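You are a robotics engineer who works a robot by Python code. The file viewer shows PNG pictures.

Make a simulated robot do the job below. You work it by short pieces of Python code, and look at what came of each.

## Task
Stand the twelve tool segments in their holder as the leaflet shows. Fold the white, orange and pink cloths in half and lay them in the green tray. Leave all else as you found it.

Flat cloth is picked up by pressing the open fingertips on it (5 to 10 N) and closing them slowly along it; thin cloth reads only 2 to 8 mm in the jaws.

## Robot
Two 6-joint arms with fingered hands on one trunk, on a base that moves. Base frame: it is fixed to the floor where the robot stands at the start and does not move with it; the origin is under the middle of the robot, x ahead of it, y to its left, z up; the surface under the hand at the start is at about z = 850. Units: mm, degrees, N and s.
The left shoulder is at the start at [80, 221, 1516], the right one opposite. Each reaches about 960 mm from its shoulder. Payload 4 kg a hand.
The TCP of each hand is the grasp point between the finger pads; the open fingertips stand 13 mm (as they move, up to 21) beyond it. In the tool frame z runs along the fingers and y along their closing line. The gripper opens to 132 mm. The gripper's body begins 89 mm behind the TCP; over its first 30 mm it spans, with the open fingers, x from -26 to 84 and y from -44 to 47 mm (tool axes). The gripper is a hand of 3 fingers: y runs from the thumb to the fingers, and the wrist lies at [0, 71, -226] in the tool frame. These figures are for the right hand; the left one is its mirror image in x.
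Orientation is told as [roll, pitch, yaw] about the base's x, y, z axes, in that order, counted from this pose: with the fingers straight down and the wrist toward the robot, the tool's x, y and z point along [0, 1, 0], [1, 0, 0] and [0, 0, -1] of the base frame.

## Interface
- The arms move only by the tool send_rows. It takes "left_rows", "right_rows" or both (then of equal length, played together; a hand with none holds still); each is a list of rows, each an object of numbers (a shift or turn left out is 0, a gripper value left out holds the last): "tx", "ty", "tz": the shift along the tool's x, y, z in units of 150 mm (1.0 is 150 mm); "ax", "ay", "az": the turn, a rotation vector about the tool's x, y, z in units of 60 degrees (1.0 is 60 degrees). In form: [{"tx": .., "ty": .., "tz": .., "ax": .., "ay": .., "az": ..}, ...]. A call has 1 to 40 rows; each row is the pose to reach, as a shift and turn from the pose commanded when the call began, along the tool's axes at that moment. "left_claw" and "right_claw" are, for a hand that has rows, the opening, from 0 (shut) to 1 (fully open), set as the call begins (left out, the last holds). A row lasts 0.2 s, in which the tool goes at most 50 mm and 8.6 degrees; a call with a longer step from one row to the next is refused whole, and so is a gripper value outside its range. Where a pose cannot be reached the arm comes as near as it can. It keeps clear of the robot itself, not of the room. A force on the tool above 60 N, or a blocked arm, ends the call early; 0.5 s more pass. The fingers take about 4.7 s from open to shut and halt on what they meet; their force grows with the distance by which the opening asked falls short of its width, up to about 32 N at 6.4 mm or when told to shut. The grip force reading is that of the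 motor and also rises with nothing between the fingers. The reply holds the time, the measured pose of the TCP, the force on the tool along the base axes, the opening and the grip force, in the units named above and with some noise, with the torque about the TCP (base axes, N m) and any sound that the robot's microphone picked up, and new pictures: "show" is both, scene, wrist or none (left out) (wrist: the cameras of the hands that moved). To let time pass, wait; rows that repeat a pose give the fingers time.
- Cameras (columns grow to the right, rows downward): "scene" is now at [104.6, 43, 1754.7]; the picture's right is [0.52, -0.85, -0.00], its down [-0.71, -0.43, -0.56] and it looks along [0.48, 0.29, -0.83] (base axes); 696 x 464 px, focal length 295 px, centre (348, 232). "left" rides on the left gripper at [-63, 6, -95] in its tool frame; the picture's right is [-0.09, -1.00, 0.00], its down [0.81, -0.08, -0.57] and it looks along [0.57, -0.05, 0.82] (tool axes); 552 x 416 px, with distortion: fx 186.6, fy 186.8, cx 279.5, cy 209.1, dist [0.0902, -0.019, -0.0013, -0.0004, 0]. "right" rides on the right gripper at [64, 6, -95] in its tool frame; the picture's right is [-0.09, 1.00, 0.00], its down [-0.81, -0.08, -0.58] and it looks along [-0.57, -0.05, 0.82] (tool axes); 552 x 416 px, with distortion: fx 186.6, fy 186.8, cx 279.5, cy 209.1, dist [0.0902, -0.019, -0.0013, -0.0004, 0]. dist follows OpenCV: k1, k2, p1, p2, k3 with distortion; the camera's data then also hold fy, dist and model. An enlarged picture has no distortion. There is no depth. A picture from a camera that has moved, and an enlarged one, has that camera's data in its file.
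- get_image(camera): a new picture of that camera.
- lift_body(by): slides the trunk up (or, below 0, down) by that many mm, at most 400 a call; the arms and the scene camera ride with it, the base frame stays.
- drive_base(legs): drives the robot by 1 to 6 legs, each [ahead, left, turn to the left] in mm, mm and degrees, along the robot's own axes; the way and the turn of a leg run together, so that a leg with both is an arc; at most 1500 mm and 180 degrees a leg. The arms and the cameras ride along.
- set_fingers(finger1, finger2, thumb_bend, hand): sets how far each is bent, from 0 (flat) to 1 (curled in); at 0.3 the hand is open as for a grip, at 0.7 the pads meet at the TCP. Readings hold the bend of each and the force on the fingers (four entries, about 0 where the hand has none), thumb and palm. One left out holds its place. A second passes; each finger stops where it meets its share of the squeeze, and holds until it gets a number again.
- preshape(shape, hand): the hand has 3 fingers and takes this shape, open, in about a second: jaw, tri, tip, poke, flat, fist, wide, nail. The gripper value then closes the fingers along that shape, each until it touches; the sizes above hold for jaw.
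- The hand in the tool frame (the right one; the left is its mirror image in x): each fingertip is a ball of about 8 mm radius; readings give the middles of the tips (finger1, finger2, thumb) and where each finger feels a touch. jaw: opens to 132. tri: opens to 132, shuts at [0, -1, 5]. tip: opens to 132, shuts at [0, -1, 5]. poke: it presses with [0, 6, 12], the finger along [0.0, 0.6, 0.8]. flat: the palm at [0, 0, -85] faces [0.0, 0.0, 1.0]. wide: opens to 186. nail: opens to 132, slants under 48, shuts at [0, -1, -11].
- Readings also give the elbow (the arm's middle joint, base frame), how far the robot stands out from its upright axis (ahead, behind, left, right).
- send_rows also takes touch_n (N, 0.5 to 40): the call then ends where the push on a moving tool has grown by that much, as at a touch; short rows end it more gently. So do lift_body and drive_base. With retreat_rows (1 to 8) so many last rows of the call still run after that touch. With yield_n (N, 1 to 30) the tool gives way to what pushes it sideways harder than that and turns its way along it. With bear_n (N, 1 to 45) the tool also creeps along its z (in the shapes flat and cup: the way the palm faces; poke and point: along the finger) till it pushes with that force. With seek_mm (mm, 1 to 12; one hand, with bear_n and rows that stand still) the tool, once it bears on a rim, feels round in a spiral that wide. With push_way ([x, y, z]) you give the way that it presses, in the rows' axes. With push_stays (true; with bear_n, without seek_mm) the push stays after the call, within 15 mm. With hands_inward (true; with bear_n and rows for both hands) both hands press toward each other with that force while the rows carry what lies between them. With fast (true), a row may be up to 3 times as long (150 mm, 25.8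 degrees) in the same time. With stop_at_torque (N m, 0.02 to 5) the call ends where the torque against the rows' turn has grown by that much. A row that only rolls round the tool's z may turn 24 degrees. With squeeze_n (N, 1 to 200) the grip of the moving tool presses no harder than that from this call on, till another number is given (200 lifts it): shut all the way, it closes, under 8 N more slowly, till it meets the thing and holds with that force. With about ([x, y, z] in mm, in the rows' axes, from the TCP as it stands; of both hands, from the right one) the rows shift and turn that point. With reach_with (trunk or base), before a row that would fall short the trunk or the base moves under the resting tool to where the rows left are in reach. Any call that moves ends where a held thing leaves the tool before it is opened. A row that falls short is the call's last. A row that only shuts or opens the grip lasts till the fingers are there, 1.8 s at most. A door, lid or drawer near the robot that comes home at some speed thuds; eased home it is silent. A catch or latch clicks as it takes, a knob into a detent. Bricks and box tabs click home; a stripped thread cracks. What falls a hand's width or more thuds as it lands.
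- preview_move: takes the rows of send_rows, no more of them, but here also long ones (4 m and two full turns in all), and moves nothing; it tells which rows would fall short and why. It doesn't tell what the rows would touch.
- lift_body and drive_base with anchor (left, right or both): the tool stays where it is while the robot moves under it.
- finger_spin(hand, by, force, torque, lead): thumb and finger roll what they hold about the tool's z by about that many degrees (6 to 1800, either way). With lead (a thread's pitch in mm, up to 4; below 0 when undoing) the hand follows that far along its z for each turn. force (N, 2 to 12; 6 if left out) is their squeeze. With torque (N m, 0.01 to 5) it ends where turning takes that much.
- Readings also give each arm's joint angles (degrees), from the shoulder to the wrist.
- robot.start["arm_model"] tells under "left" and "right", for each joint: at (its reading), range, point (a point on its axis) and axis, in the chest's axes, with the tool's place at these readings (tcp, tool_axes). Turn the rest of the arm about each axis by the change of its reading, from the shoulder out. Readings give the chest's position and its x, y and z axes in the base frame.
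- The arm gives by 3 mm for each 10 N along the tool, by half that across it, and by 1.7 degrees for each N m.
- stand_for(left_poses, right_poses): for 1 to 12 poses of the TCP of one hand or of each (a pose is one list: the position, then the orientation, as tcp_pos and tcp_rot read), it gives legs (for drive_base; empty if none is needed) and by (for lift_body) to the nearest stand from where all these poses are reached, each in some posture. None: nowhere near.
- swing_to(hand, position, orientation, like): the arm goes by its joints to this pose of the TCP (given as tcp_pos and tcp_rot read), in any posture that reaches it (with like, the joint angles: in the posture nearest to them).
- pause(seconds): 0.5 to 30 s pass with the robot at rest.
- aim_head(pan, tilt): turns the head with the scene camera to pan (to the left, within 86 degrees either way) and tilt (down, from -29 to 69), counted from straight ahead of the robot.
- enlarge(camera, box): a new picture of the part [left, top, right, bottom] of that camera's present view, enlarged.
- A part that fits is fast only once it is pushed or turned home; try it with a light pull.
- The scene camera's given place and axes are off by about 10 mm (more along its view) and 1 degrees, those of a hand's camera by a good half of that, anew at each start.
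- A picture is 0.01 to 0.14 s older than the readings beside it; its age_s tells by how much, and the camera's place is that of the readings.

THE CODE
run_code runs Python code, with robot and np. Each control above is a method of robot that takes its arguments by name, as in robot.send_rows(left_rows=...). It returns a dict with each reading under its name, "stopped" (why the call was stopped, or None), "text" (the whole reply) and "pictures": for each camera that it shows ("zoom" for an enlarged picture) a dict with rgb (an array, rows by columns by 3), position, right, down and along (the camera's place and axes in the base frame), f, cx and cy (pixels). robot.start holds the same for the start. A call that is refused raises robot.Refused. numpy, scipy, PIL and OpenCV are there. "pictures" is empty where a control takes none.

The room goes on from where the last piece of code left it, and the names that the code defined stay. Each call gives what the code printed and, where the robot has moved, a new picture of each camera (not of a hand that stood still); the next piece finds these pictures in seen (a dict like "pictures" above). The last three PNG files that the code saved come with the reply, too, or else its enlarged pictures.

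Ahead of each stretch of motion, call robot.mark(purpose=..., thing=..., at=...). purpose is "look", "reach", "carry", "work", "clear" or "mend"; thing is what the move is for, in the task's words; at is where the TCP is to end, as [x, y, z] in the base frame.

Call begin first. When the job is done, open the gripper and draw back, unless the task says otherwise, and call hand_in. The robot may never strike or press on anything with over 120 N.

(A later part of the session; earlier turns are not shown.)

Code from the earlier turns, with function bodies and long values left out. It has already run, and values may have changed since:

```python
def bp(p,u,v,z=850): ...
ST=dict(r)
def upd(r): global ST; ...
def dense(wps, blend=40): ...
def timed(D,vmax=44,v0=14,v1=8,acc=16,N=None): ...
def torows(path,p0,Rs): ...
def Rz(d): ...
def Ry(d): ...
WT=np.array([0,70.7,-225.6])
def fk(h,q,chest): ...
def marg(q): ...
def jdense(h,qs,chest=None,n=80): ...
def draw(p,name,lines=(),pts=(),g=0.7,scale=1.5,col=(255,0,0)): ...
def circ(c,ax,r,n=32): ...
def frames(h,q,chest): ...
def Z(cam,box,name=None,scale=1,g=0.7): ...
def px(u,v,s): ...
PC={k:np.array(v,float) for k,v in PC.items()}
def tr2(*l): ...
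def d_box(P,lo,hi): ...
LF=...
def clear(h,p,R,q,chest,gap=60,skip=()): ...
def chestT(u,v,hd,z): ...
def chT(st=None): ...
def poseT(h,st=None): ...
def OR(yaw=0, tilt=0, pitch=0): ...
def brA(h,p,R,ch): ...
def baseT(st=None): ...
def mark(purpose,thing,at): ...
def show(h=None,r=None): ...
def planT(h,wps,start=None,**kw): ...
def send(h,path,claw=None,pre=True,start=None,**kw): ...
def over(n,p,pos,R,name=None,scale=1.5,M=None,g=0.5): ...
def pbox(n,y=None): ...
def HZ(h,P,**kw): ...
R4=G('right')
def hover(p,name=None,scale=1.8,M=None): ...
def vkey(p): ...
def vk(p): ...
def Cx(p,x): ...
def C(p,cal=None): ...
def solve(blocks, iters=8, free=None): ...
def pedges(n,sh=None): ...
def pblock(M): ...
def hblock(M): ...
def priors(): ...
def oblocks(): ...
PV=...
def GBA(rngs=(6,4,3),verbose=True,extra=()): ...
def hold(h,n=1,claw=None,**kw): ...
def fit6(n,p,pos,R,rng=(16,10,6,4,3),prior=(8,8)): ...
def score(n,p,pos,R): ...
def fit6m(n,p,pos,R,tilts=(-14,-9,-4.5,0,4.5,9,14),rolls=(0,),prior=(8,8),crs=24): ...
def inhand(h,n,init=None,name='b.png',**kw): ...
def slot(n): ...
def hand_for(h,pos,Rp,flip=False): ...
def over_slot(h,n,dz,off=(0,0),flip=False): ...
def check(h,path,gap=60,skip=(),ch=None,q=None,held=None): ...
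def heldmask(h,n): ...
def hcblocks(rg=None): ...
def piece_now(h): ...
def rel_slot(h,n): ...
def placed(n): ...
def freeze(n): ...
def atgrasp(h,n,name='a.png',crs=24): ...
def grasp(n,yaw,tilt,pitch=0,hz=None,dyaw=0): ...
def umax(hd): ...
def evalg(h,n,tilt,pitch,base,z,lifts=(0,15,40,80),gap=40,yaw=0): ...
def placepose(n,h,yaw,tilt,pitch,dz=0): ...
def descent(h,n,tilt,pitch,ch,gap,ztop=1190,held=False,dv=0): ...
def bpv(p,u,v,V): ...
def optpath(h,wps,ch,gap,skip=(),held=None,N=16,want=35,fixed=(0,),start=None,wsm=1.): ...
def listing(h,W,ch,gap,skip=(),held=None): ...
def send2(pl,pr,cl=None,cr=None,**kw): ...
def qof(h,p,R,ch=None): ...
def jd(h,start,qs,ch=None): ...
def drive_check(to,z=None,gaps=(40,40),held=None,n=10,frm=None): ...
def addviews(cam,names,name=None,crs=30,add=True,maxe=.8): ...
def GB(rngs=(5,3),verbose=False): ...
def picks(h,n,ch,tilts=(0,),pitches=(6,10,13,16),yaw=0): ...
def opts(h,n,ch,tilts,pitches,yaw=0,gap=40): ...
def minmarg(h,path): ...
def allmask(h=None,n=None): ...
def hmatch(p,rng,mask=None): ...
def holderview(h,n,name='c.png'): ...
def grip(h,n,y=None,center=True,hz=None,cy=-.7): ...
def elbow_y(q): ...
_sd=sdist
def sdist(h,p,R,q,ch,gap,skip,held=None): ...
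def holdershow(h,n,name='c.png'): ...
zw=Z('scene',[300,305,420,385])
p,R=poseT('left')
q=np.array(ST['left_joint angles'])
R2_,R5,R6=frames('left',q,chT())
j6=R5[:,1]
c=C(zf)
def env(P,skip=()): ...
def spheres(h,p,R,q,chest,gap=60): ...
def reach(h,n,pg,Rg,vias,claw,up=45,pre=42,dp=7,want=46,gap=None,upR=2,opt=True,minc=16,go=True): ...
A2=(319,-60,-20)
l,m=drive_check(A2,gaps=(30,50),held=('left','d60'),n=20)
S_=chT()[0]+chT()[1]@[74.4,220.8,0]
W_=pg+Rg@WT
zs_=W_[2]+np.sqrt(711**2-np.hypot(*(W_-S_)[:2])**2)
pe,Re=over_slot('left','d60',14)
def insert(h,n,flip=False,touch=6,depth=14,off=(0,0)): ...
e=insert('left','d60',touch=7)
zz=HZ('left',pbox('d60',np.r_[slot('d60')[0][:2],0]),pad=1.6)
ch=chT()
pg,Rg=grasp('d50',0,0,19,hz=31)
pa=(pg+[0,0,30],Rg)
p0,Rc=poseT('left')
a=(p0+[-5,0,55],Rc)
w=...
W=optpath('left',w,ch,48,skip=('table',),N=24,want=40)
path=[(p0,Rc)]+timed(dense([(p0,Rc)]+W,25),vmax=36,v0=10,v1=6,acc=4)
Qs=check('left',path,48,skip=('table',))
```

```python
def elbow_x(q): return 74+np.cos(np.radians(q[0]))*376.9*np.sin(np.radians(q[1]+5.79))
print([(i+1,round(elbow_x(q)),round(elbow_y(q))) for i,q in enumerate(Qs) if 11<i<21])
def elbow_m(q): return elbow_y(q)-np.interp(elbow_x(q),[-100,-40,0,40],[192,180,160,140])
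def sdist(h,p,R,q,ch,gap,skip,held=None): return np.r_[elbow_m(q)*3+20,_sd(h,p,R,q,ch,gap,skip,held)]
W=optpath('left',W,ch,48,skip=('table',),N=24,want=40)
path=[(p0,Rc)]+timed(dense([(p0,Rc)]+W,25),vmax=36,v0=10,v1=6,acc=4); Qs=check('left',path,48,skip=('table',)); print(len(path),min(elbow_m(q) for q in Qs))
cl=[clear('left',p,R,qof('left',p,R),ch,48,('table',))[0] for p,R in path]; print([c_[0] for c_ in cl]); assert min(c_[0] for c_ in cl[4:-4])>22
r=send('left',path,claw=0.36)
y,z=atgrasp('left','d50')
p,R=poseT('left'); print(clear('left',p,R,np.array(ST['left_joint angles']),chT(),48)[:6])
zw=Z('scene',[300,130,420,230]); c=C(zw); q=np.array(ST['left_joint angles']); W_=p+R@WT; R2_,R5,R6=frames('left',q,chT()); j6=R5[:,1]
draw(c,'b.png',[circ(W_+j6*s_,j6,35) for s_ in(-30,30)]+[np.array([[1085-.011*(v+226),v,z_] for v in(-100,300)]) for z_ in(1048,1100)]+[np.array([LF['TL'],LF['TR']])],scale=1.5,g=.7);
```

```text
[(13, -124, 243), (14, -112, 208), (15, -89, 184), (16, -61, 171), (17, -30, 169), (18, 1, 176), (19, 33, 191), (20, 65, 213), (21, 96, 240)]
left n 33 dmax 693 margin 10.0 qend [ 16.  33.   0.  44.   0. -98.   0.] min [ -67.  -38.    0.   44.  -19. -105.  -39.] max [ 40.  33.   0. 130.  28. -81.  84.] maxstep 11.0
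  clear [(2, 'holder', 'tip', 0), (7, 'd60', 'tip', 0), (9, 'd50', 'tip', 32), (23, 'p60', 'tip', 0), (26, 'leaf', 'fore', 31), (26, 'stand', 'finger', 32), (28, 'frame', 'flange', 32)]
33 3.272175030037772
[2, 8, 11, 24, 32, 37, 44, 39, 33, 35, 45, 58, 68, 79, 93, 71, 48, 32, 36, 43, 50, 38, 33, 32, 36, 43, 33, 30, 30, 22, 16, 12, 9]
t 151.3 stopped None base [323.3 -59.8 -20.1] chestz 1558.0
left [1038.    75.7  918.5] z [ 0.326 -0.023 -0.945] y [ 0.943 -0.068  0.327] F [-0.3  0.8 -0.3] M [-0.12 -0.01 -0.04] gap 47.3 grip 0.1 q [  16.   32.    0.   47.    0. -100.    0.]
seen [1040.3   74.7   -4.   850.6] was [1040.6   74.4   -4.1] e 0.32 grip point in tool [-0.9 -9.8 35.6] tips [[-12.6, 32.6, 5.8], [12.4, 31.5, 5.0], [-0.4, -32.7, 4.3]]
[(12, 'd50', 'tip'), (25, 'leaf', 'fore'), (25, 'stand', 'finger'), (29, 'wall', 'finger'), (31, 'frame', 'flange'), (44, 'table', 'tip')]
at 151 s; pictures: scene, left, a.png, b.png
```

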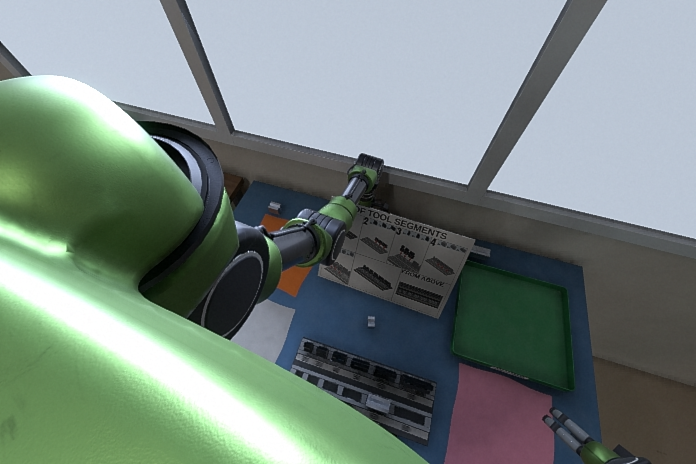

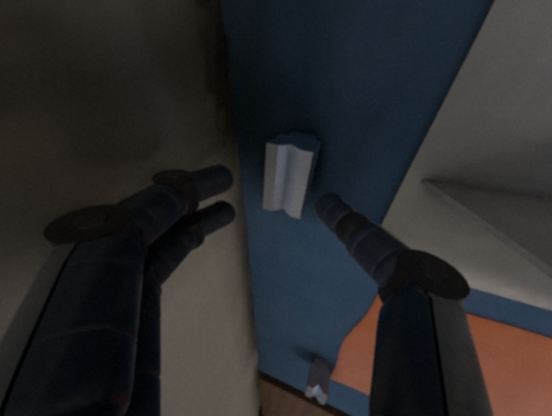

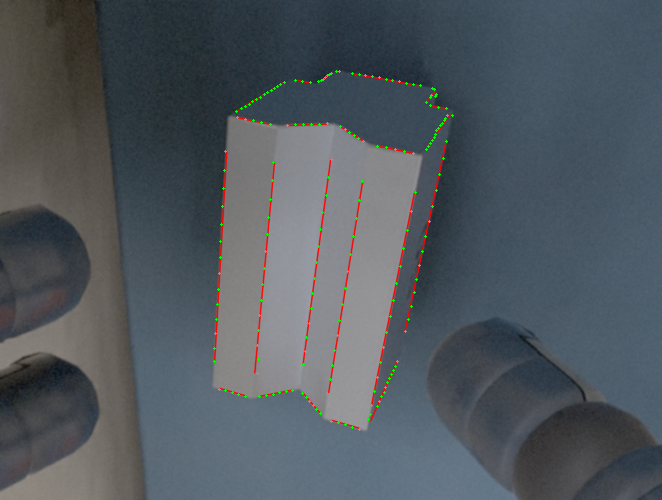

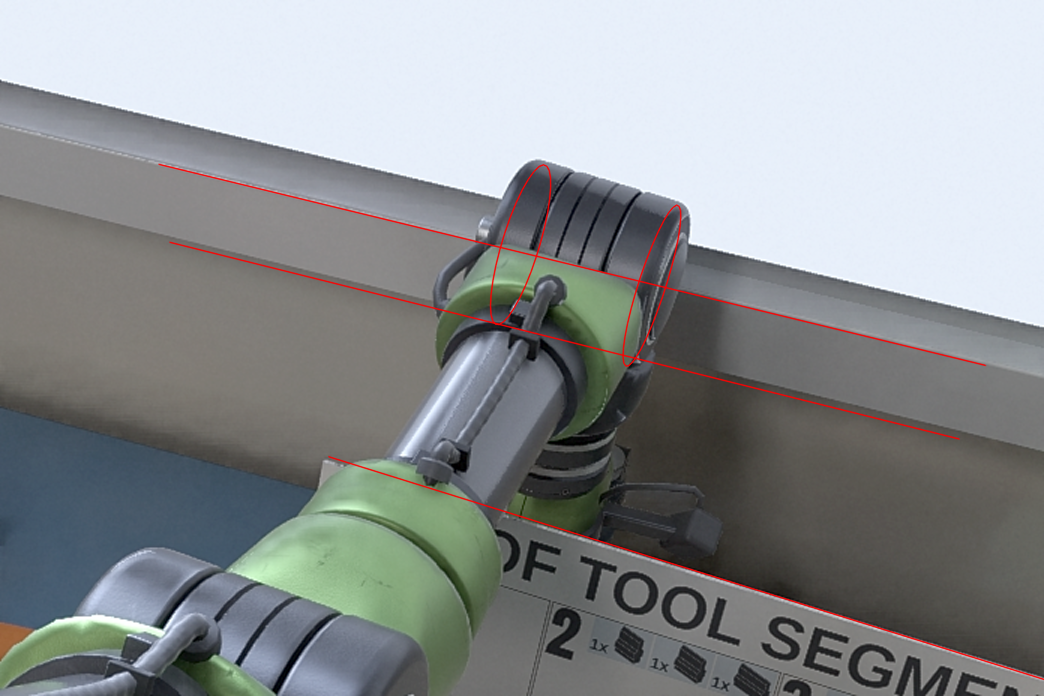

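```python
PC['d50']=y[:3].copy(); pg,Rg=grasp('d50',0,0,18.7,hz=31.5); pg=pg+Rg[:,1]*.4
path=planT('left',[(pg,Rg)],vmax=8,v0=7,v1=4); check('left',path,47,skip=('table',))
r=send('left',path)
y,z=atgrasp('left','d50',name=None); PV.append(('d50',z)); freeze('d50')
z=grip('left','d50',y,hz=31.5)
p0,Rc=poseT('left'); pe,Re=over_slot('left','d50',14); ch=chT()
a=(p0+[-2,6,24],Rc); b=(pe+[-3,8,62],Ry(-3)@Re)
W2=optpath('left',[a]+W[::-1][2:-3]+[b],ch,30,skip=('table',),held='d50',N=24,want=42)
path=timed(dense([(p0,Rc)]+W2+[(pe+[0,0,25],Re),(pe,Re)],20),vmax=36,v0=6,v1=5,acc=4); Qs=check('left',path,30,held='d50'); print(minmarg('left',path),min(elbow_m(q) for q in Qs))
print([(p.round().astype(int).tolist(),int(_sd('left',p,R,qof('left',p,R),ch,30,(),'d50').min())) for p,R in path])
print(robot.preview_move(left_rows=torows(path,*poseT('left')))['text'][:200])
```

```text
left n 5 dmax 710 margin 16.9 qend [ 16.  37.   0.  32.   0. -90.   0.] min [ 16.  33.   0.  32.   0. -98.   0.] max [ 16.  37.   0.  45.   0. -90.   0.] maxstep 4.0
  clear [(6, 'd50', 'tip', 3), (15, 'leaf', 'fore', 4), (16, 'frame', 'wrist', 4), (18, 'stand', 'finger', 4), (27, 'wall', 'finger', 4)]
t 152.8 stopped None base [323.3 -59.8 -20.1] chestz 1558.0
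left [1040.1   74.8  886.8] z [ 0.326 -0.023 -0.945] y [ 0.943 -0.068  0.327] F [-0.8  0.5  0. ] M [-0.09 -0.12 -0.01] gap 47.3 grip 0.0 q [ 16.  36.   0.  33.   0. -90.   0.]
seen [1040.2   74.6   -4.1  850.9] was [1040.3   74.7   -4. ] e 0.21 grip point in tool [-0.2 -1.5  4.7] tips [[-12.6, 32.6, 5.8], [12.4, 31.5, 5.0], [-0.4, -32.7, 4.3]]
offset [-0.2 -0.8  0.1]
t 155.1 stopped None base [323.3 -59.8 -20.1] chestz 1558.0
left [1040.5   74.8  885.6] z [ 0.321 -0.023 -0.947] y [ 0.944 -0.068  0.322] F [-1.4  1.7 -0.1] M [-0.22 -0.04 -0.06] gap 26.9 grip 31.6 q [ 16.  37.   0.  32.   0. -90.   0.]
  >> left_touch: [[-11.7, 16.1, 4.3], [11.5, 16.0, 3.6], [0.0, -17.2, 5.9]]
  tips [[-12.2, 21.6, 5.2], [11.9, 21.3, 4.9], [-0.7, -20.4, 2.6]] ff [14.1, 14.7, 0.0, 0.1, 29.7, 0.0]
piece [1042.1   74.3  851.1] rot(u,v,z) [ 0.01 -0.98 -4.01] e 0.18 182 [149, 148, 148, 148, 148, 148, 148] | in tool [-0.4 -9.5 33.2] [-117.7 -117.6  -18.4]
left n 32 dmax 705 margin 9.7 qend [-73. -31.   0. 117.  22. -85.  92.] min [ -77.  -41.    0.   36.  -21. -105.  -40.] max [ 40.  35.   0. 133.  22. -85.  98.] maxstep 13.0
  clear [(8, 'table*', 'held', 0), (13, 'holder*', 'held', 31), (16, 'leaf', 'fore', 0), (18, 'd60*', 'held', 29), (20, 'frame', 'wrist', 0), (22, 'stand', 'finger', 0), (22, 'table', 'tip', 0)]
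9.727446068773801 6.641738461183053
[([1040, 77, 893], 11), ([1039, 82, 904], 19), ([1037, 93, 914], 23), ([1034, 111, 922], 26), ([1030, 133, 929], 29), ([1026, 160, 934], 31), ([1019, 190, 938], 39), ([1006, 222, 941], 41), ([985, 251, 943], 35), ([956, 269, 948], 35), ([921, 273, 954], 36), ([887, 266, 961], 44), ([855, 252, 966], 47), ([824, 234, 971], 38), ([796, 213, 975], 34), ([770, 189, 977], 40), ([743, 166, 980], 61), ([715, 144, 982], 85), ([687, 122, 984], 86), ([659, 101, 986], 72), ([631, 79, 989], 66), ([603, 57, 990], 57), ([575, 36, 991], 43), ([547, 14, 991], 36), ([520, -7, 988], 37), ([497, -26, 985], 45), ([476, -42, 982], 60), ([465, -55, 968], 44), ([466, -59, 950], 29), ([466, -60, 935], 22), ([466, -61, 925], 22), ([466, -61, 918], 17)]
every row is in reach
left fingertips at the last pose, as now bent (base frame): [[412.0, 272.0, 919.0], [396.0, 289.0, 919.0], [374.0, 253.0, 908.0]]
at 155 s; pictures: scene, left, a.png
```

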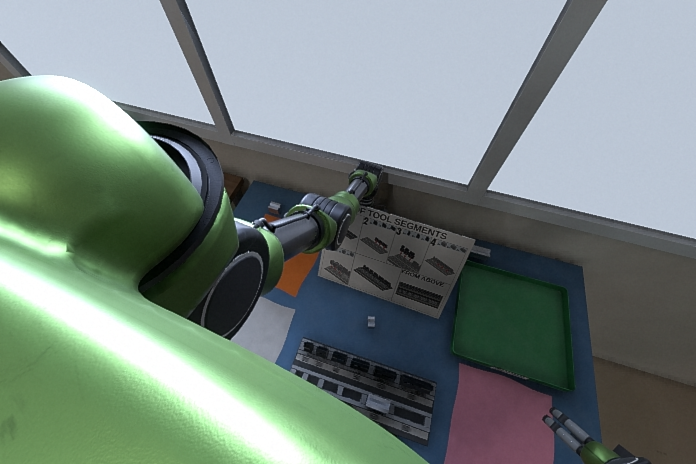

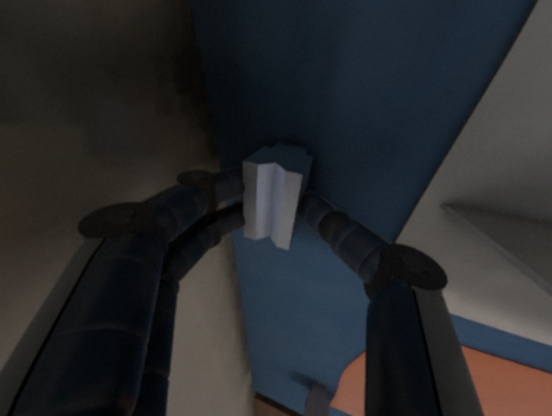

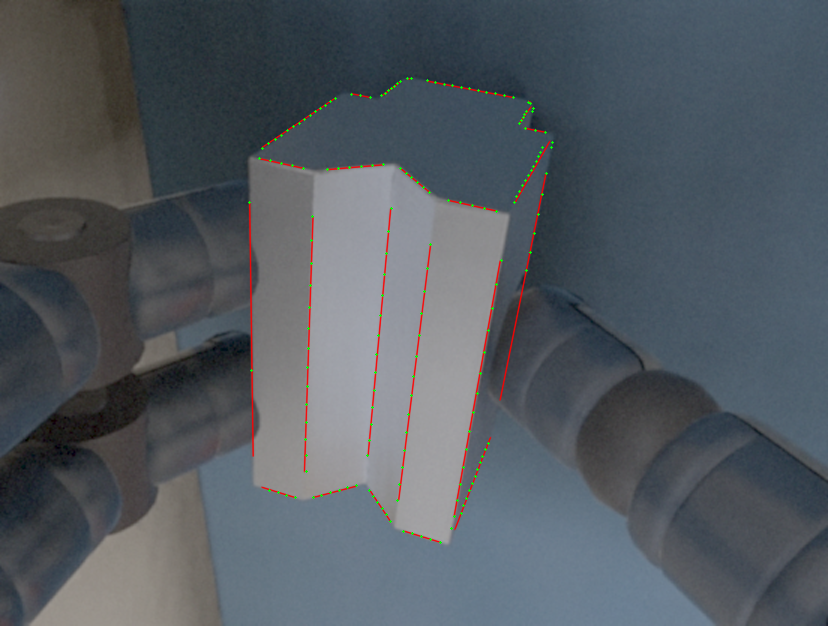

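```python
mark('carry','die 50',over_slot('left','d50',-11)[0])
r=send('left',path)
z=inhand('left','d50',tilts=(-6,-3,0,3)); rel_slot('left','d50'); zh8=holdershow('left','d50')
```

```text
t 162.8 stopped None base [323.3 -59.8 -20.1] chestz 1558.0
left [466.  -62.2 917.3] z [ 0.309  0.002 -0.951] y [0.951 0.017 0.309] F [-1.   0.9 -4.6] M [-0.15 -0.18  0.  ] gap 27.2 grip 32.6 q [-73. -31.   0. 116.  22. -85.  92.]
  >> left_touch: [[-12.0, 14.9, 2.6], [11.7, 15.4, 2.5], [-0.1, -16.5, 4.1]]
piece [467.6 -62.6 882.8] rot(u,v,z) [-0.22 -2.12  0.87] e 0.27 181 [145, 145, 145, 145] | in tool [-0.3 -9.2 33.3] [-118.7 -118.9  -16.6]
  vs slot [-0.01 -1.64 13.75] rot [-0.23 -2.12  0.08]
at 163 s; pictures: scene, left, b.png, c.png
```

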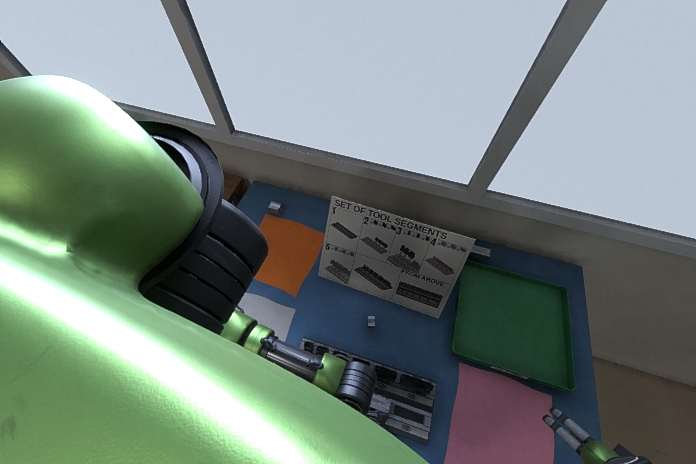

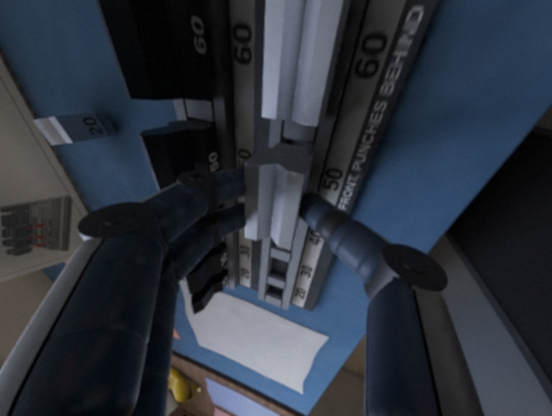

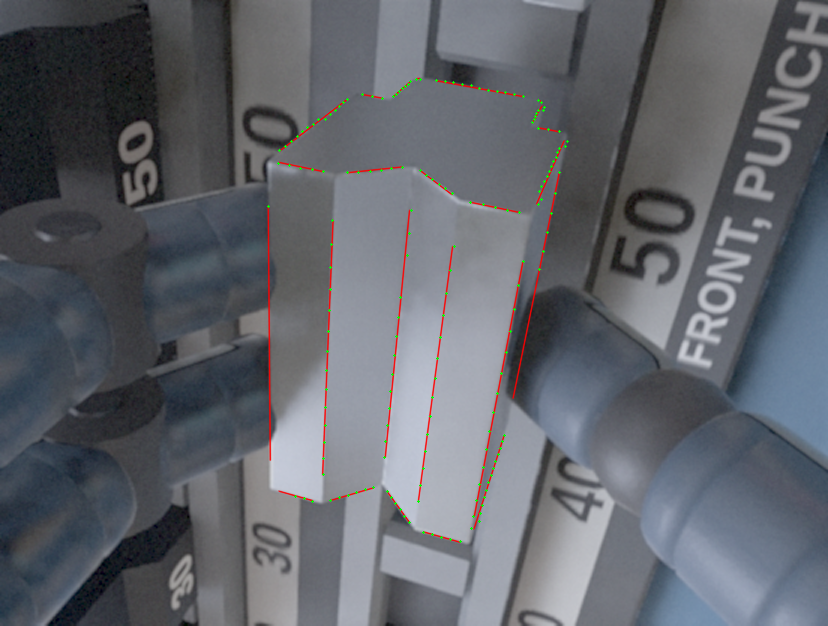

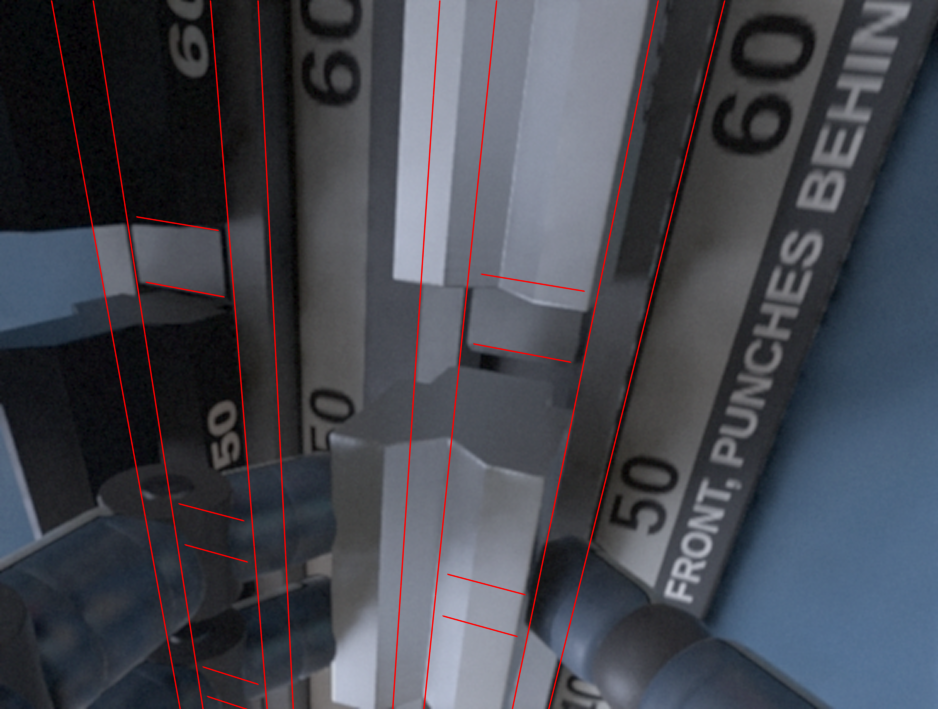

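```python
e=insert('left','d50',touch=7,off=(-.2,0))
zz=HZ('left',pbox('d50',np.r_[slot('d50')[0][:2],0]),pad=1.6); over('d50',zz,*piece_now('left'),'b.png')
assert e[2]<-9.5
placed('d50')
zt1=Z('scene',[440,235,600,400],'a.png',1.6,.8); zt2=Z('right',[205,45,425,245],'c.png',1.8,.7)
```

```text
left n 7 dmax 468 margin 30.0 qend [-70. -30.   0. 111.  24. -82.  87.] min [-72. -31.   0. 111.  23. -85.  87.] max [-70. -30.   0. 116.  24. -82.  91.] maxstep 1.0
  clear [(-10, 'holder*', 'held', 5), (4, 'table*', 'held', 6), (17, 'd60*', 'held', 0), (19, 'table', 'tip', 6), (24, 'd60', 'tip', 4), (32, 'p50', 'finger', 6), (42, 'p40', 'finger', 6)]
t 165.0 stopped stopped in row 7 (left hand): the force on the tool changed by as much as was asked; the commanded pose now lies on the row's line, as far along as the tool got base [323.3 -59.8 -20.1] chestz 1557.9
left [467.4 -60.1 893.5] z [ 0.267  0.011 -0.964] y [0.964 0.013 0.267] F [-0.2  0.4 -4.2] M [-0.09  0.02 -0.01] gap 27.5 grip 32.4 q [-69. -30.   0. 112.  25. -83.  87.]
  >> left_touch: [[-12.7, 14.9, 2.8], [12.0, 15.0, 3.0], [0.9, -14.6, 4.5]]
  vs slot [ -0.04   0.74 -10.09] rot [0.34 0.38 0.05]
at 165 s; pictures: scene, left, b.png, a.png, c.png
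```

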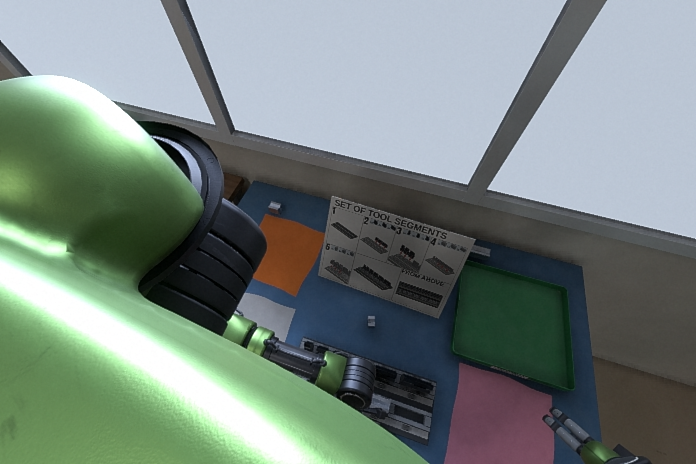

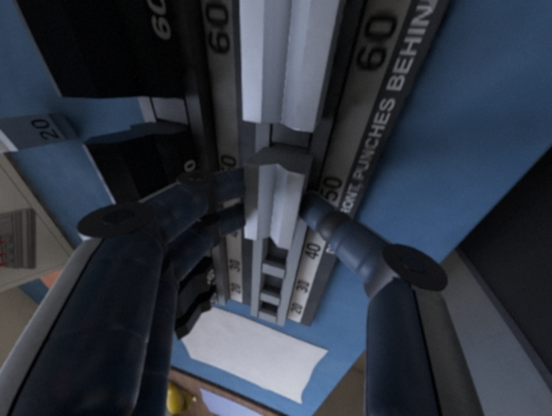

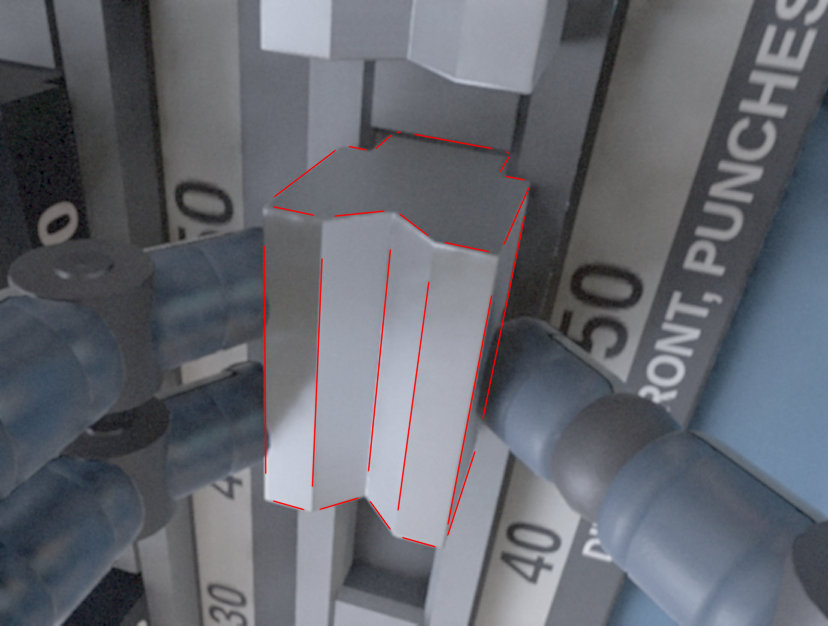

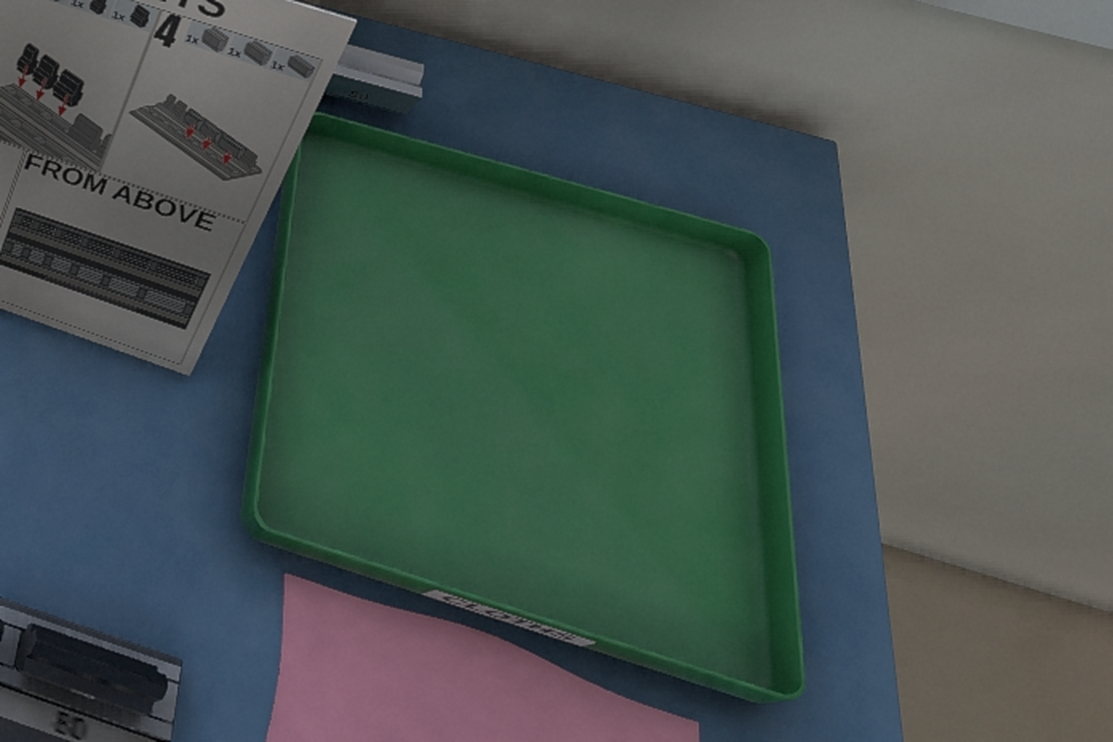

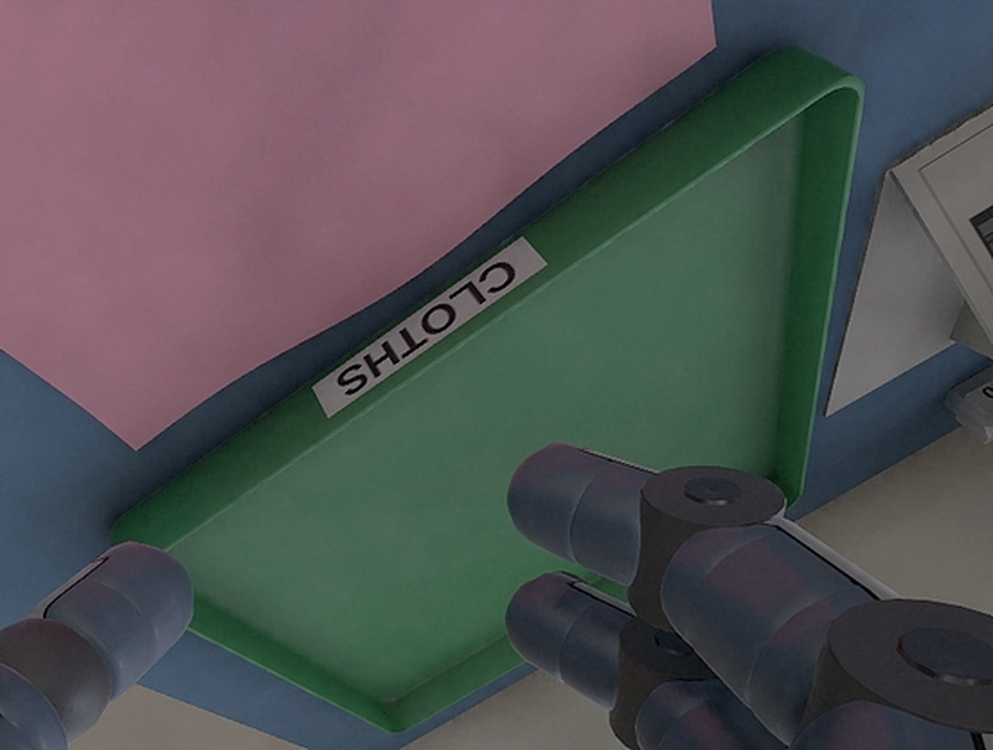

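```python
c1,c2=C(zt1),C(zt2)
print('rim FL',tr2((zt1,261,527,1.6),(zt2,856,82,1.8)),'BR',tr2((zt1,763,236,1.6),(zt2,394,735,1.8)))
for z_ in(876,880,884):
    print(z_,'front',bp(c1,*px(400,574,1.6),z_).round(1),bp(c2,*px(600,242,1.8),z_).round(1),'back',bp(c1,*px(380,127,1.6),z_).round(1),bp(C(R4),*px(676,0,2),z_).round(1),'left',bp(c1,*px(272,340,1.6),z_).round(1),bp(c2,*px(835,300,1.8),z_).round(1),'right',bp(c1,*px(786,460,1.6),z_).round(1))
print('front foot',bp(c2,*px(650,136,1.8),851).round(1))
def rel_preview(h,poses,base,z):
    # preview poses as they would be from another stand
    ub,vb,hb=baseT(); Rr=Rz(hb-base[2]); dz=chT()[0][2]-z
    P=[(np.array([ub,vb,0])+Rr@(p-[base[0],base[1],0])+[0,0,dz],Rr@R) for p,R in poses]
    t=robot.preview_move(**{h+'_rows':torows(P,*poseT(h))})['text']; return t.split('\n')[0][:230]
for base,z_ in(((312,-390,20),1500),((312,-390,20),1540),((290,-390,25),1500),((260,-390,30),1480)):
    ch2=chestT(*base,z_); o=[]
    for tilt in(0,15,25):
        pg,Rg=grasp('d80',180,tilt,0,hz=32); q,d=brA('right',pg,Rg,ch2); q2,d2=brA('right',*placepose('d80','right',180,tilt,0),ch2)
        print(base,z_,tilt,q.round(),round(d),clear('right',pg,Rg,q,ch2,44,('d80','table','tray'))[:2],q2.round(),round(elbow_m(q2)),rel_preview('right',[placepose('d80','right',180,tilt,0,60),placepose('d80','right',180,tilt,0)],base,z_))
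```

```text
rim FL [ 665.  -311.2  887.7] BR [ 989.1 -639.2  880. ]
876 front [ 667.1 -403.3  876. ] [ 672.3 -402.6  876. ] back [ 990.6 -361.6  876. ] [ 979.  -306.3  876. ] left [ 795.1 -304.1  876. ] [ 795.3 -293.5  876. ] right [ 824.3 -646.9  876. ]
880 front [ 666.  -401.8  880. ] [ 668.3 -404.3  880. ] back [ 988.1 -360.3  880. ] [ 979.9 -307.7  880. ] left [ 793.4 -303.   880. ] [ 789.  -297.2  880. ] right [ 822.6 -644.3  880. ]
884 front [ 664.9 -400.3  884. ] [ 664.2 -406.   884. ] back [ 985.6 -359.   884. ] [ 980.8 -309.2  884. ] left [ 791.8 -301.9  884. ] [ 782.6 -301.   884. ] right [ 820.8 -641.7  884. ]
front foot [ 666.6 -365.7  851. ]
(312, -390, 20) 1500 0 [  -4.   28.    0.   57.  -20.  -48. -148.] 668 [(16, 'frame', 'body'), (18, 'wall', 'finger')] [ -81.   -4.    0.  100.  -40. -101.  -86.] 72 right hand would fall short: row 1, 2 (row 1: the arm would meet the robot's body; short by 455.0 mm and 76.0 degrees; no clear posture reaches the last pose from here; it does with the base -71.0 mm ahead and 71.0 to the left and
(312, -390, 20) 1500 15 [   2.   24.    0.   61.   -1.  -43. -157.] 655 [(18, 'wall', 'finger'), (19, 'frame', 'body')] [-83. -13.   0. 107. -42. -89. -74.] 130 right hand would fall short: row 1, 2 (row 1: the arm would meet the robot's body; short by 455.0 mm and 71.0 degrees; no clear posture reaches the last pose from here; it does with the base -71.0 mm ahead and 71.0 to the left and
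(312, -390, 20) 1500 25 [   6.   22.    0.   61.   15.  -39. -165.] 656 [(18, 'wall', 'finger'), (25, 'frame', 'body')] [-85. -19.   0. 109. -45. -81. -63.] 165 right hand would fall short: row 1, 2 (row 1: the arm would meet the robot's body; short by 456.0 mm and 69.0 degrees; the last pose is in reach with the trunk moved by -250.0 mm; with reach_with the robot looks for a place from w
(312, -390, 20) 1540 0 [  -4.   30.    0.   45.  -24.  -40. -143.] 692 [(16, 'frame', 'body'), (18, 'wall', 'finger')] [-81.  -4.   0.  93. -40. -96. -82.] 70 right hand would fall short: row 1, 2 (row 1: the arm would meet the robot's body; short by 458.0 mm and 76.0 degrees; no clear posture reaches the last pose from here; it does with the base -71.0 mm ahead and 71.0 to the left and
(312, -390, 20) 1540 15 [   2.   26.    0.   51.   -1.  -35. -156.] 680 [(18, 'wall', 'finger'), (19, 'frame', 'body')] [-83. -13.   0. 100. -42. -84. -69.] 126 right hand would fall short: row 1, 2 (row 1: the arm would meet the robot's body; short by 459.0 mm and 71.0 degrees; no clear posture reaches the last pose from here; it does with the base -71.0 mm ahead and 71.0 to the left and
(312, -390, 20) 1540 25 [   6.   25.    0.   50.   18.  -31. -169.] 681 [(18, 'wall', 'finger'), (25, 'frame', 'body')] [-85. -18.   0. 102. -46. -76. -59.] 159 right hand would fall short: row 1, 2 (row 1: the arm would meet the robot's body; short by 460.0 mm and 69.0 degrees; the last pose is in reach with the trunk moved by -300.0 mm; with reach_with the robot looks for a place from w
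(290, -390, 25) 1500 0 [   2.   28.    0.   56.  -19.  -48. -150.] 668 [(16, 'frame', 'body'), (18, 'wall', 'finger')] [ -75.   -7.    0.  102.  -40. -100.  -87.] 87 right hand would fall short: row 1, 2 (row 1: the arm would meet the robot's body; short by 418.0 mm and 71.0 degrees; the last pose is in reach with the trunk moved by -50.0 mm; with reach_with the robot looks for a place from wh
(290, -390, 25) 1500 15 [   8.   24.    0.   61.    1.  -43. -159.] 657 [(18, 'wall', 'finger'), (19, 'frame', 'body')] [-77. -16.   0. 109. -42. -89. -74.] 144 right hand would fall short: row 1, 2 (row 1: the arm would meet the robot's body; short by 420.0 mm and 66.0 degrees; the last pose is in reach with the trunk moved by -200.0 mm; with reach_with the robot looks for a place from w
(290, -390, 25) 1500 25 [  12.   23.    0.   60.   17.  -39. -168.] 658 [(18, 'wall', 'finger'), (25, 'frame', 'body')] [-79. -21.   0. 111. -45. -80. -64.] 179 right hand would fall short: row 1, 2 (row 1: the arm would meet the robot's body; short by 421.0 mm and 64.0 degrees; the last pose is in reach with the trunk moved by -200.0 mm; with reach_with the robot looks for a place from w
(260, -390, 30) 1480 0 [   9.   29.    0.   58.  -17.  -50. -154.] 665 [(16, 'frame', 'body'), (18, 'wall', 'finger')] [ -68.   -9.    0.  108.  -41. -101.  -91.] 103 right hand would fall short: row 1, 2 (row 1: the arm would meet the robot's body; short by 371.0 mm and 65.0 degrees; the last pose is in reach with the trunk moved by -50.0 mm; with reach_with the robot looks for a place from wh
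(260, -390, 30) 1480 15 [  15.   26.    0.   62.    3.  -45. -162.] 655 [(18, 'wall', 'finger'), (19, 'frame', 'body')] [-69. -19.   0. 115. -42. -89. -78.] 158 right hand would fall short: row 1, 2 (row 1: the arm would meet the robot's body; short by 375.0 mm and 61.0 degrees; the last pose is in reach with the trunk moved by -50.0 mm; with reach_with the robot looks for a place from wh
(260, -390, 30) 1480 25 [  19.   25.    0.   61.   18.  -42. -169.] 657 [(18, 'wall', 'finger'), (25, 'frame', 'body')] [-71. -24.   0. 116. -44. -79. -67.] 191 right hand would fall short: row 1, 2 (row 1: the arm would meet the robot's body; short by 376.0 mm and 59.0 degrees; the last pose is in reach with the trunk moved by -50.0 mm; with reach_with the robot looks for a place from wh
at 165 s; pictures: scene
```

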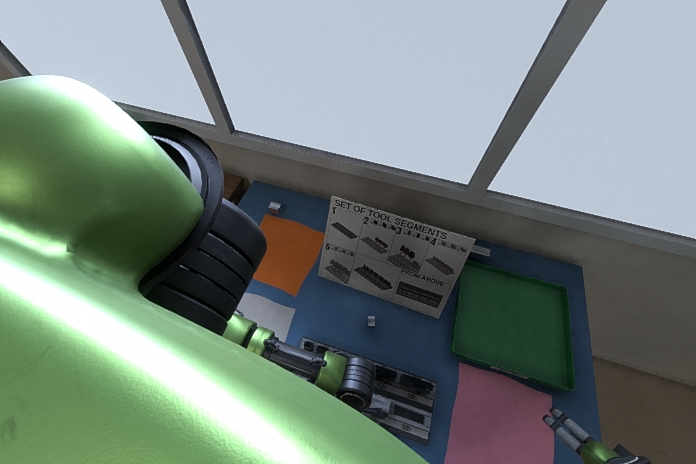

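```python
_env2=env
def env(P,skip=()):
    D=_env2(P,skip)
    if 'tray' in D: D['tray']=np.minimum.reduce([d_box(P,[662,-646,850],[668,-299,884]),d_box(P,[981,-646,850],[988,-299,884]),d_box(P,[662,-305,850],[988,-299,884]),d_box(P,[662,-646,850],[988,-639,884]),d_box(P,[662,-646,850],[988,-299,855])])
    return D
p0,Rc=poseT('left'); up=(p0+[-4,0,60],Rc)
qP=np.array([45,-13,0,120,0,-88,-35.])
D=dense([(p0,Rc),up])+jd('left',up,[qof('left',p0+[0,70,125],Ry(-8)@Rc),np.array([-10,-30,0,128,5,-92,20.]),qP])[1:]
path=[(p0,Rc)]+timed(D,v0=10); Qs=check('left',path,48); print(path[-1][0],min(elbow_m(q) for q in Qs))
cl=[clear('left',p,R,qof('left',p,R),chT(),48,('table',))[0] for p,R in path]; print([c_[0] for c_ in cl]); assert min(c_[0] for c_ in cl[4:])>22
mark('clear','die 50',path[-1][0])
r=send('left',path,claw=0.38)
for base,z_ in(((312,-390,20),1558),((270,-400,30),1558),((240,-405,38),1558),((215,-410,45),1558)):
    ch2=chestT(*base,z_)
    for tilt in(5,15):
        pg,Rg=grasp('d80',180,tilt,7,hz=32); q,d=brA('right',pg,Rg,ch2); q3,_=brA('right',pg+[0,0,50],Rg,ch2); q2,d2=brA('right',*placepose('d80','right',180,tilt,7),ch2)
        print(base,z_,tilt,q.round(),round(d),round(marg(q3)),clear('right',pg+[0,0,45],Rg,q3,ch2,44,('d80','table'))[:1],clear('right',pg,Rg,q,ch2,44,('d80','table'))[:2],q2.round(),rel_preview('right',[placepose('d80','right',180,tilt,7,70),placepose('d80','right',180,tilt,7)],base,z_)[:120])
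```

```text
left n 20 dmax 464 margin 15.9 qend [ 45. -13.   0. 120.   0. -88. -35.] min [-72. -36.   0. 112.   0. -91. -35.] max [ 45. -13.   0. 131.  25. -83.  93.] maxstep 10.0
  clear [(-7, 'leaf', 'tip', 16), (2, 'holder', 'tip', 0), (7, 'd50', 'tip', 0), (10, 'stand', 'tip', 14), (21, 'table', 'tip', 0), (24, 'p50', 'tip', 0), (28, 'd60', 'tip', 0)]
[ 885.91794112  254.25993191 1065.31747632] 21.86077099703172
[2, 8, 25, 50, 62, 50, 55, 77, 91, 95, 76, 52, 32, 16, 4, -5, -7, 19, 49, 66]
Traceback (most recent call last):
  File "code90", line 11, in <module>
    cl=[clear('left',p,R,qof('left',p,R),chT(),48,('table',))[0] for p,R in path]; print([c_[0] for c_ in cl]); assert min(c_[0] for c_ in cl[4:])>22
                                                                                                                       ^^^^^^^^^^^^^^^^^^^^^^^^^^^^^^
AssertionError
at 165 s; pictures: none, as the robot has not moved
```

```python
ch=chT(); park=(np.array([690,350,1010.]),OR(-15,8,32)); print(qof('left',*park).round(),elbow_m(qof('left',*park)))
W=optpath('left',[up,(np.array([580,90,990.]),OR(-5,0,28)),(np.array([690,220,1000.]),OR(-15,5,32)),park],ch,48,skip=('table',),N=14,want=55)
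path=[(p0,Rc)]+timed(dense([(p0,Rc)]+W,25),v0=10); Qs=check('left',path,48); print(min(elbow_m(q) for q in Qs))
cl=[clear('left',p,R,qof('left',p,R),chT(),48,('table',))[0] for p,R in path]; print([c_[0] for c_ in cl]); assert min(c_[0] for c_ in cl[4:])>22
mark('clear','die 50',path[-1][0])
r=send('left',path,claw=0.38)
for base,z_ in(((312,-390,20),1558),((270,-400,30),1558),((240,-405,38),1558),((215,-410,45),1558)):
    ch2=chestT(*base,z_)
    for tilt in(5,15):
        pg,Rg=grasp('d80',180,tilt,7,hz=32); q,d=brA('right',pg,Rg,ch2); q3,_=brA('right',pg+[0,0,50],Rg,ch2); q2,d2=brA('right',*placepose('d80','right',180,tilt,7),ch2)
        print(base,z_,tilt,q.round(),round(d),round(marg(q3)),clear('right',pg+[0,0,45],Rg,q3,ch2,44,('d80','table'))[:1],clear('right',pg,Rg,q,ch2,44,('d80','table'))[:2],q2.round(),rel_preview('right',[placepose('d80','right',180,tilt,7,70),placepose('d80','right',180,tilt,7)],base,z_)[:120])
```

```text
[ 69. -21.   0. 124. -16. -96. -59.] -13.802906985320718
left n 18 dmax 464 margin 10.0 qend [ 69. -21.   0. 124. -16. -96. -59.] min [ -70.  -40.    0.  112.  -21. -105.  -59.] max [ 69. -18.   0. 132.  25. -83.  91.] maxstep 14.0
  clear [(2, 'holder', 'tip', 0), (7, 'd50', 'tip', 0), (21, 'table', 'tip', 0), (24, 'p50', 'tip', 0), (28, 'd60', 'tip', 0), (42, 'p40', 'tip', 5), (46, 'p30', 'tip', 6)]
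-13.802906985320718
[2, 8, 24, 43, 52, 42, 46, 61, 72, 84, 80, 56, 52, 82, 123, 163, 192, 206]
t 170.0 stopped None base [323.3 -59.8 -20.1] chestz 1558.0
left [ 690.5  349.7 1009.9] z [ 0.525  0.138 -0.84 ] y [ 0.838 -0.256  0.482] F [-0.3  1.  -1.1] M [-0.09 -0.11 -0.08] gap 50.0 grip 0.1 q [ 69. -21.   0. 124. -16. -96. -59.]
(312, -390, 20) 1558 5 [  -4.   25.    0.   48.  -26.  -30. -138.] 685 27 [(23, 'frame', 'body')] [(1, 'tray', 'finger'), (25, 'wall', 'finger')] [-86.  -5.   0.  89. -46. -93. -72.] right hand would fall short: row 1, 2 (row 1: the arm would meet the robot's body; short by 462.0 mm and 75.0 degrees; n
(312, -390, 20) 1558 15 [   1.   23.    0.   51.   -6.  -25. -152.] 680 18 [(22, 'frame', 'body')] [(0, 'tray', 'finger'), (25, 'wall', 'finger')] [-88. -11.   0.  93. -49. -86. -63.] right hand would fall short: row 1, 2 (row 1: the arm would meet the robot's body; short by 463.0 mm and 72.0 degrees; a
(270, -400, 30) 1558 5 [   9.   26.    0.   47.  -23.  -29. -142.] 689 23 [(23, 'frame', 'body')] [(1, 'tray', 'finger'), (25, 'wall', 'finger')] [-75.  -9.   0.  93. -47. -92. -73.] right hand would fall short: row 1, 2 (row 1: the arm would meet the robot's body; short by 397.0 mm and 66.0 degrees; a
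(270, -400, 30) 1558 15 [  13.   24.    0.   49.   -1.  -24. -158.] 685 13 [(22, 'frame', 'body')] [(0, 'tray', 'finger'), (25, 'wall', 'finger')] [-76. -14.   0.  96. -49. -85. -64.] right hand would fall short: row 1, 2 (row 1: the arm would meet the robot's body; short by 398.0 mm and 63.0 degrees; a
(240, -405, 38) 1558 5 [  20.   27.    0.   45.  -20.  -27. -147.] 691 19 [(23, 'frame', 'body')] [(1, 'tray', 'finger'), (25, 'wall', 'finger')] [-66. -12.   0.  96. -47. -91. -73.] right hand would fall short: row 1, 2 (row 1: the arm would meet the robot's body; short by 340.0 mm and 58.0 degrees; a
(240, -405, 38) 1558 15 [  24.   25.    0.   47.    4.  -23. -165.] 688 9 [(22, 'frame', 'body')] [(0, 'tray', 'finger'), (25, 'wall', 'finger')] [-67. -18.   0.  99. -49. -84. -64.] right hand would fall short: row 1, 2 (row 1: the arm would meet the robot's body; short by 341.0 mm and 56.0 degrees; a
(215, -410, 45) 1558 5 [  29.   28.    0.   43.  -17.  -26. -151.] 695 15 [(23, 'frame', 'body')] [(1, 'tray', 'finger'), (25, 'wall', 'finger')] [-57. -16.   0.  99. -47. -90. -74.] right hand would fall short: row 1, 2 (row 1: the arm would meet the robot's body; short by 287.0 mm and 52.0 degrees; a
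(215, -410, 45) 1558 15 [  33.   27.    0.   44.    9.  -22. -171.] 693 4 [(22, 'frame', 'body')] [(0, 'tray', 'finger'), (25, 'wall', 'finger')] [-59. -21.   0. 102. -50. -82. -64.] right hand would fall short: row 1, 2 (row 1: the arm would meet the robot's body; short by 290.0 mm and 50.0 degrees; a
at 170 s; pictures: scene, left
```

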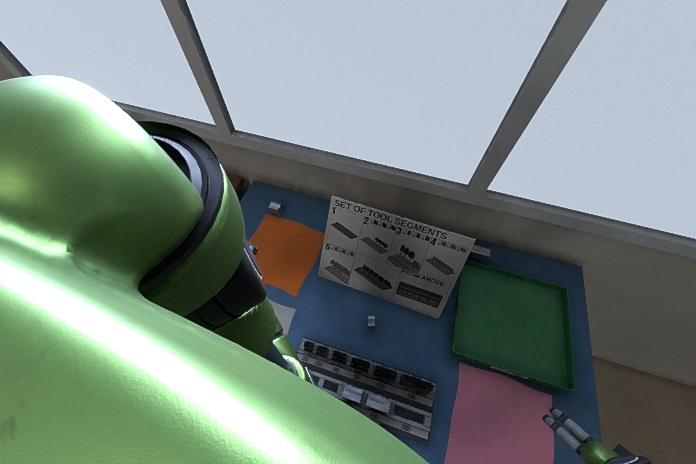

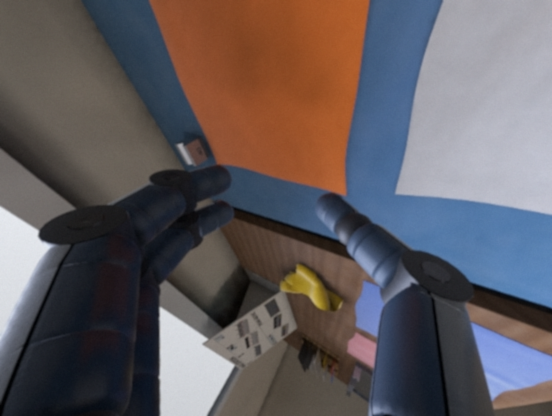

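```python
def rel_preview2(h,poses,base,z):
    ch2=chestT(*base,z); ch=chT(); Qs=[brA(h,p,R,ch2)[0] for p,R in poses]; q0=np.array(ST[h+'_joint angles'])
    qa=np.array([10,10,0,90,0,-70,Qs[0][6]]); qb=Qs[0].copy(); qb[1]=max(qb[1],0)
    P=timed(jdense(h,[q0,qa,qa,Qs[0]],ch),N=25); dz=np.array([0,0,0.])
    P+=[fk(h,q,ch)[:2] for q in Qs[1:]]
    return robot.preview_move(**{h+'_rows':torows(P,*poseT(h))})['text'].split('\n')[0][:150]
for base,z_ in(((312,-390,20),1558),((290,-395,25),1558),((270,-400,30),1558),((240,-405,38),1558),((215,-410,45),1558)):
    ch2=chestT(*base,z_)
    for tilt in(8,):
        pg,Rg=grasp('d80',180,tilt,3,hz=34); q,d=brA('right',pg,Rg,ch2); q3,_=brA('right',pg+[0,0,45],Ry(-8)@Rg,ch2); q2,d2=brA('right',*placepose('d80','right',180,tilt,3),ch2)
        print(base,q.round(),round(d),round(marg(q3)),clear('right',pg+[0,0,45],Ry(-8)@Rg,q3,ch2,40,('d80','table'))[:1],clear('right',pg,Rg,q,ch2,40,('d80','table'))[:3],q2.round(),rel_preview2('right',[placepose('d80','right',180,tilt,3,70),placepose('d80','right',180,tilt,3)],base,z_))
```

```text
(312, -390, 20) [  -2.   27.    0.   47.  -16.  -32. -146.] 688 28 [(28, 'frame', 'finger')] [(5, 'tray', 'finger'), (21, 'wall', 'finger'), (22, 'frame', 'body')] [-84.  -8.   0.  93. -43. -89. -72.] right hand would fall short: row 25, 26 (row 25: the arm would meet the other arm; short by 13.0 mm and 3.0 degrees; no clear posture reaches the last
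(290, -395, 25) [   5.   28.    0.   46.  -15.  -31. -148.] 690 26 [(28, 'frame', 'finger')] [(5, 'tray', 'finger'), (21, 'wall', 'finger'), (22, 'frame', 'body')] [-78.  -9.   0.  94. -44. -88. -72.] every row is in reach
(270, -400, 30) [  11.   28.    0.   45.  -13.  -30. -150.] 692 24 [(28, 'frame', 'finger')] [(5, 'tray', 'finger'), (21, 'wall', 'finger'), (22, 'frame', 'body')] [-72. -11.   0.  96. -44. -88. -73.] every row is in reach
(240, -405, 38) [  21.   29.    0.   43.  -10.  -29. -155.] 695 19 [(28, 'frame', 'finger')] [(5, 'tray', 'finger'), (21, 'wall', 'finger'), (22, 'frame', 'body')] [-63. -15.   0.  99. -44. -87. -73.] every row is in reach
(215, -410, 45) [  31.   31.    0.   40.   -7.  -28. -159.] 699 14 [(28, 'frame', 'finger')] [(5, 'tray', 'finger'), (21, 'wall', 'finger'), (22, 'frame', 'body')] [-54. -18.   0. 101. -44. -85. -74.] every row is in reach
at 170 s; pictures: scene
```

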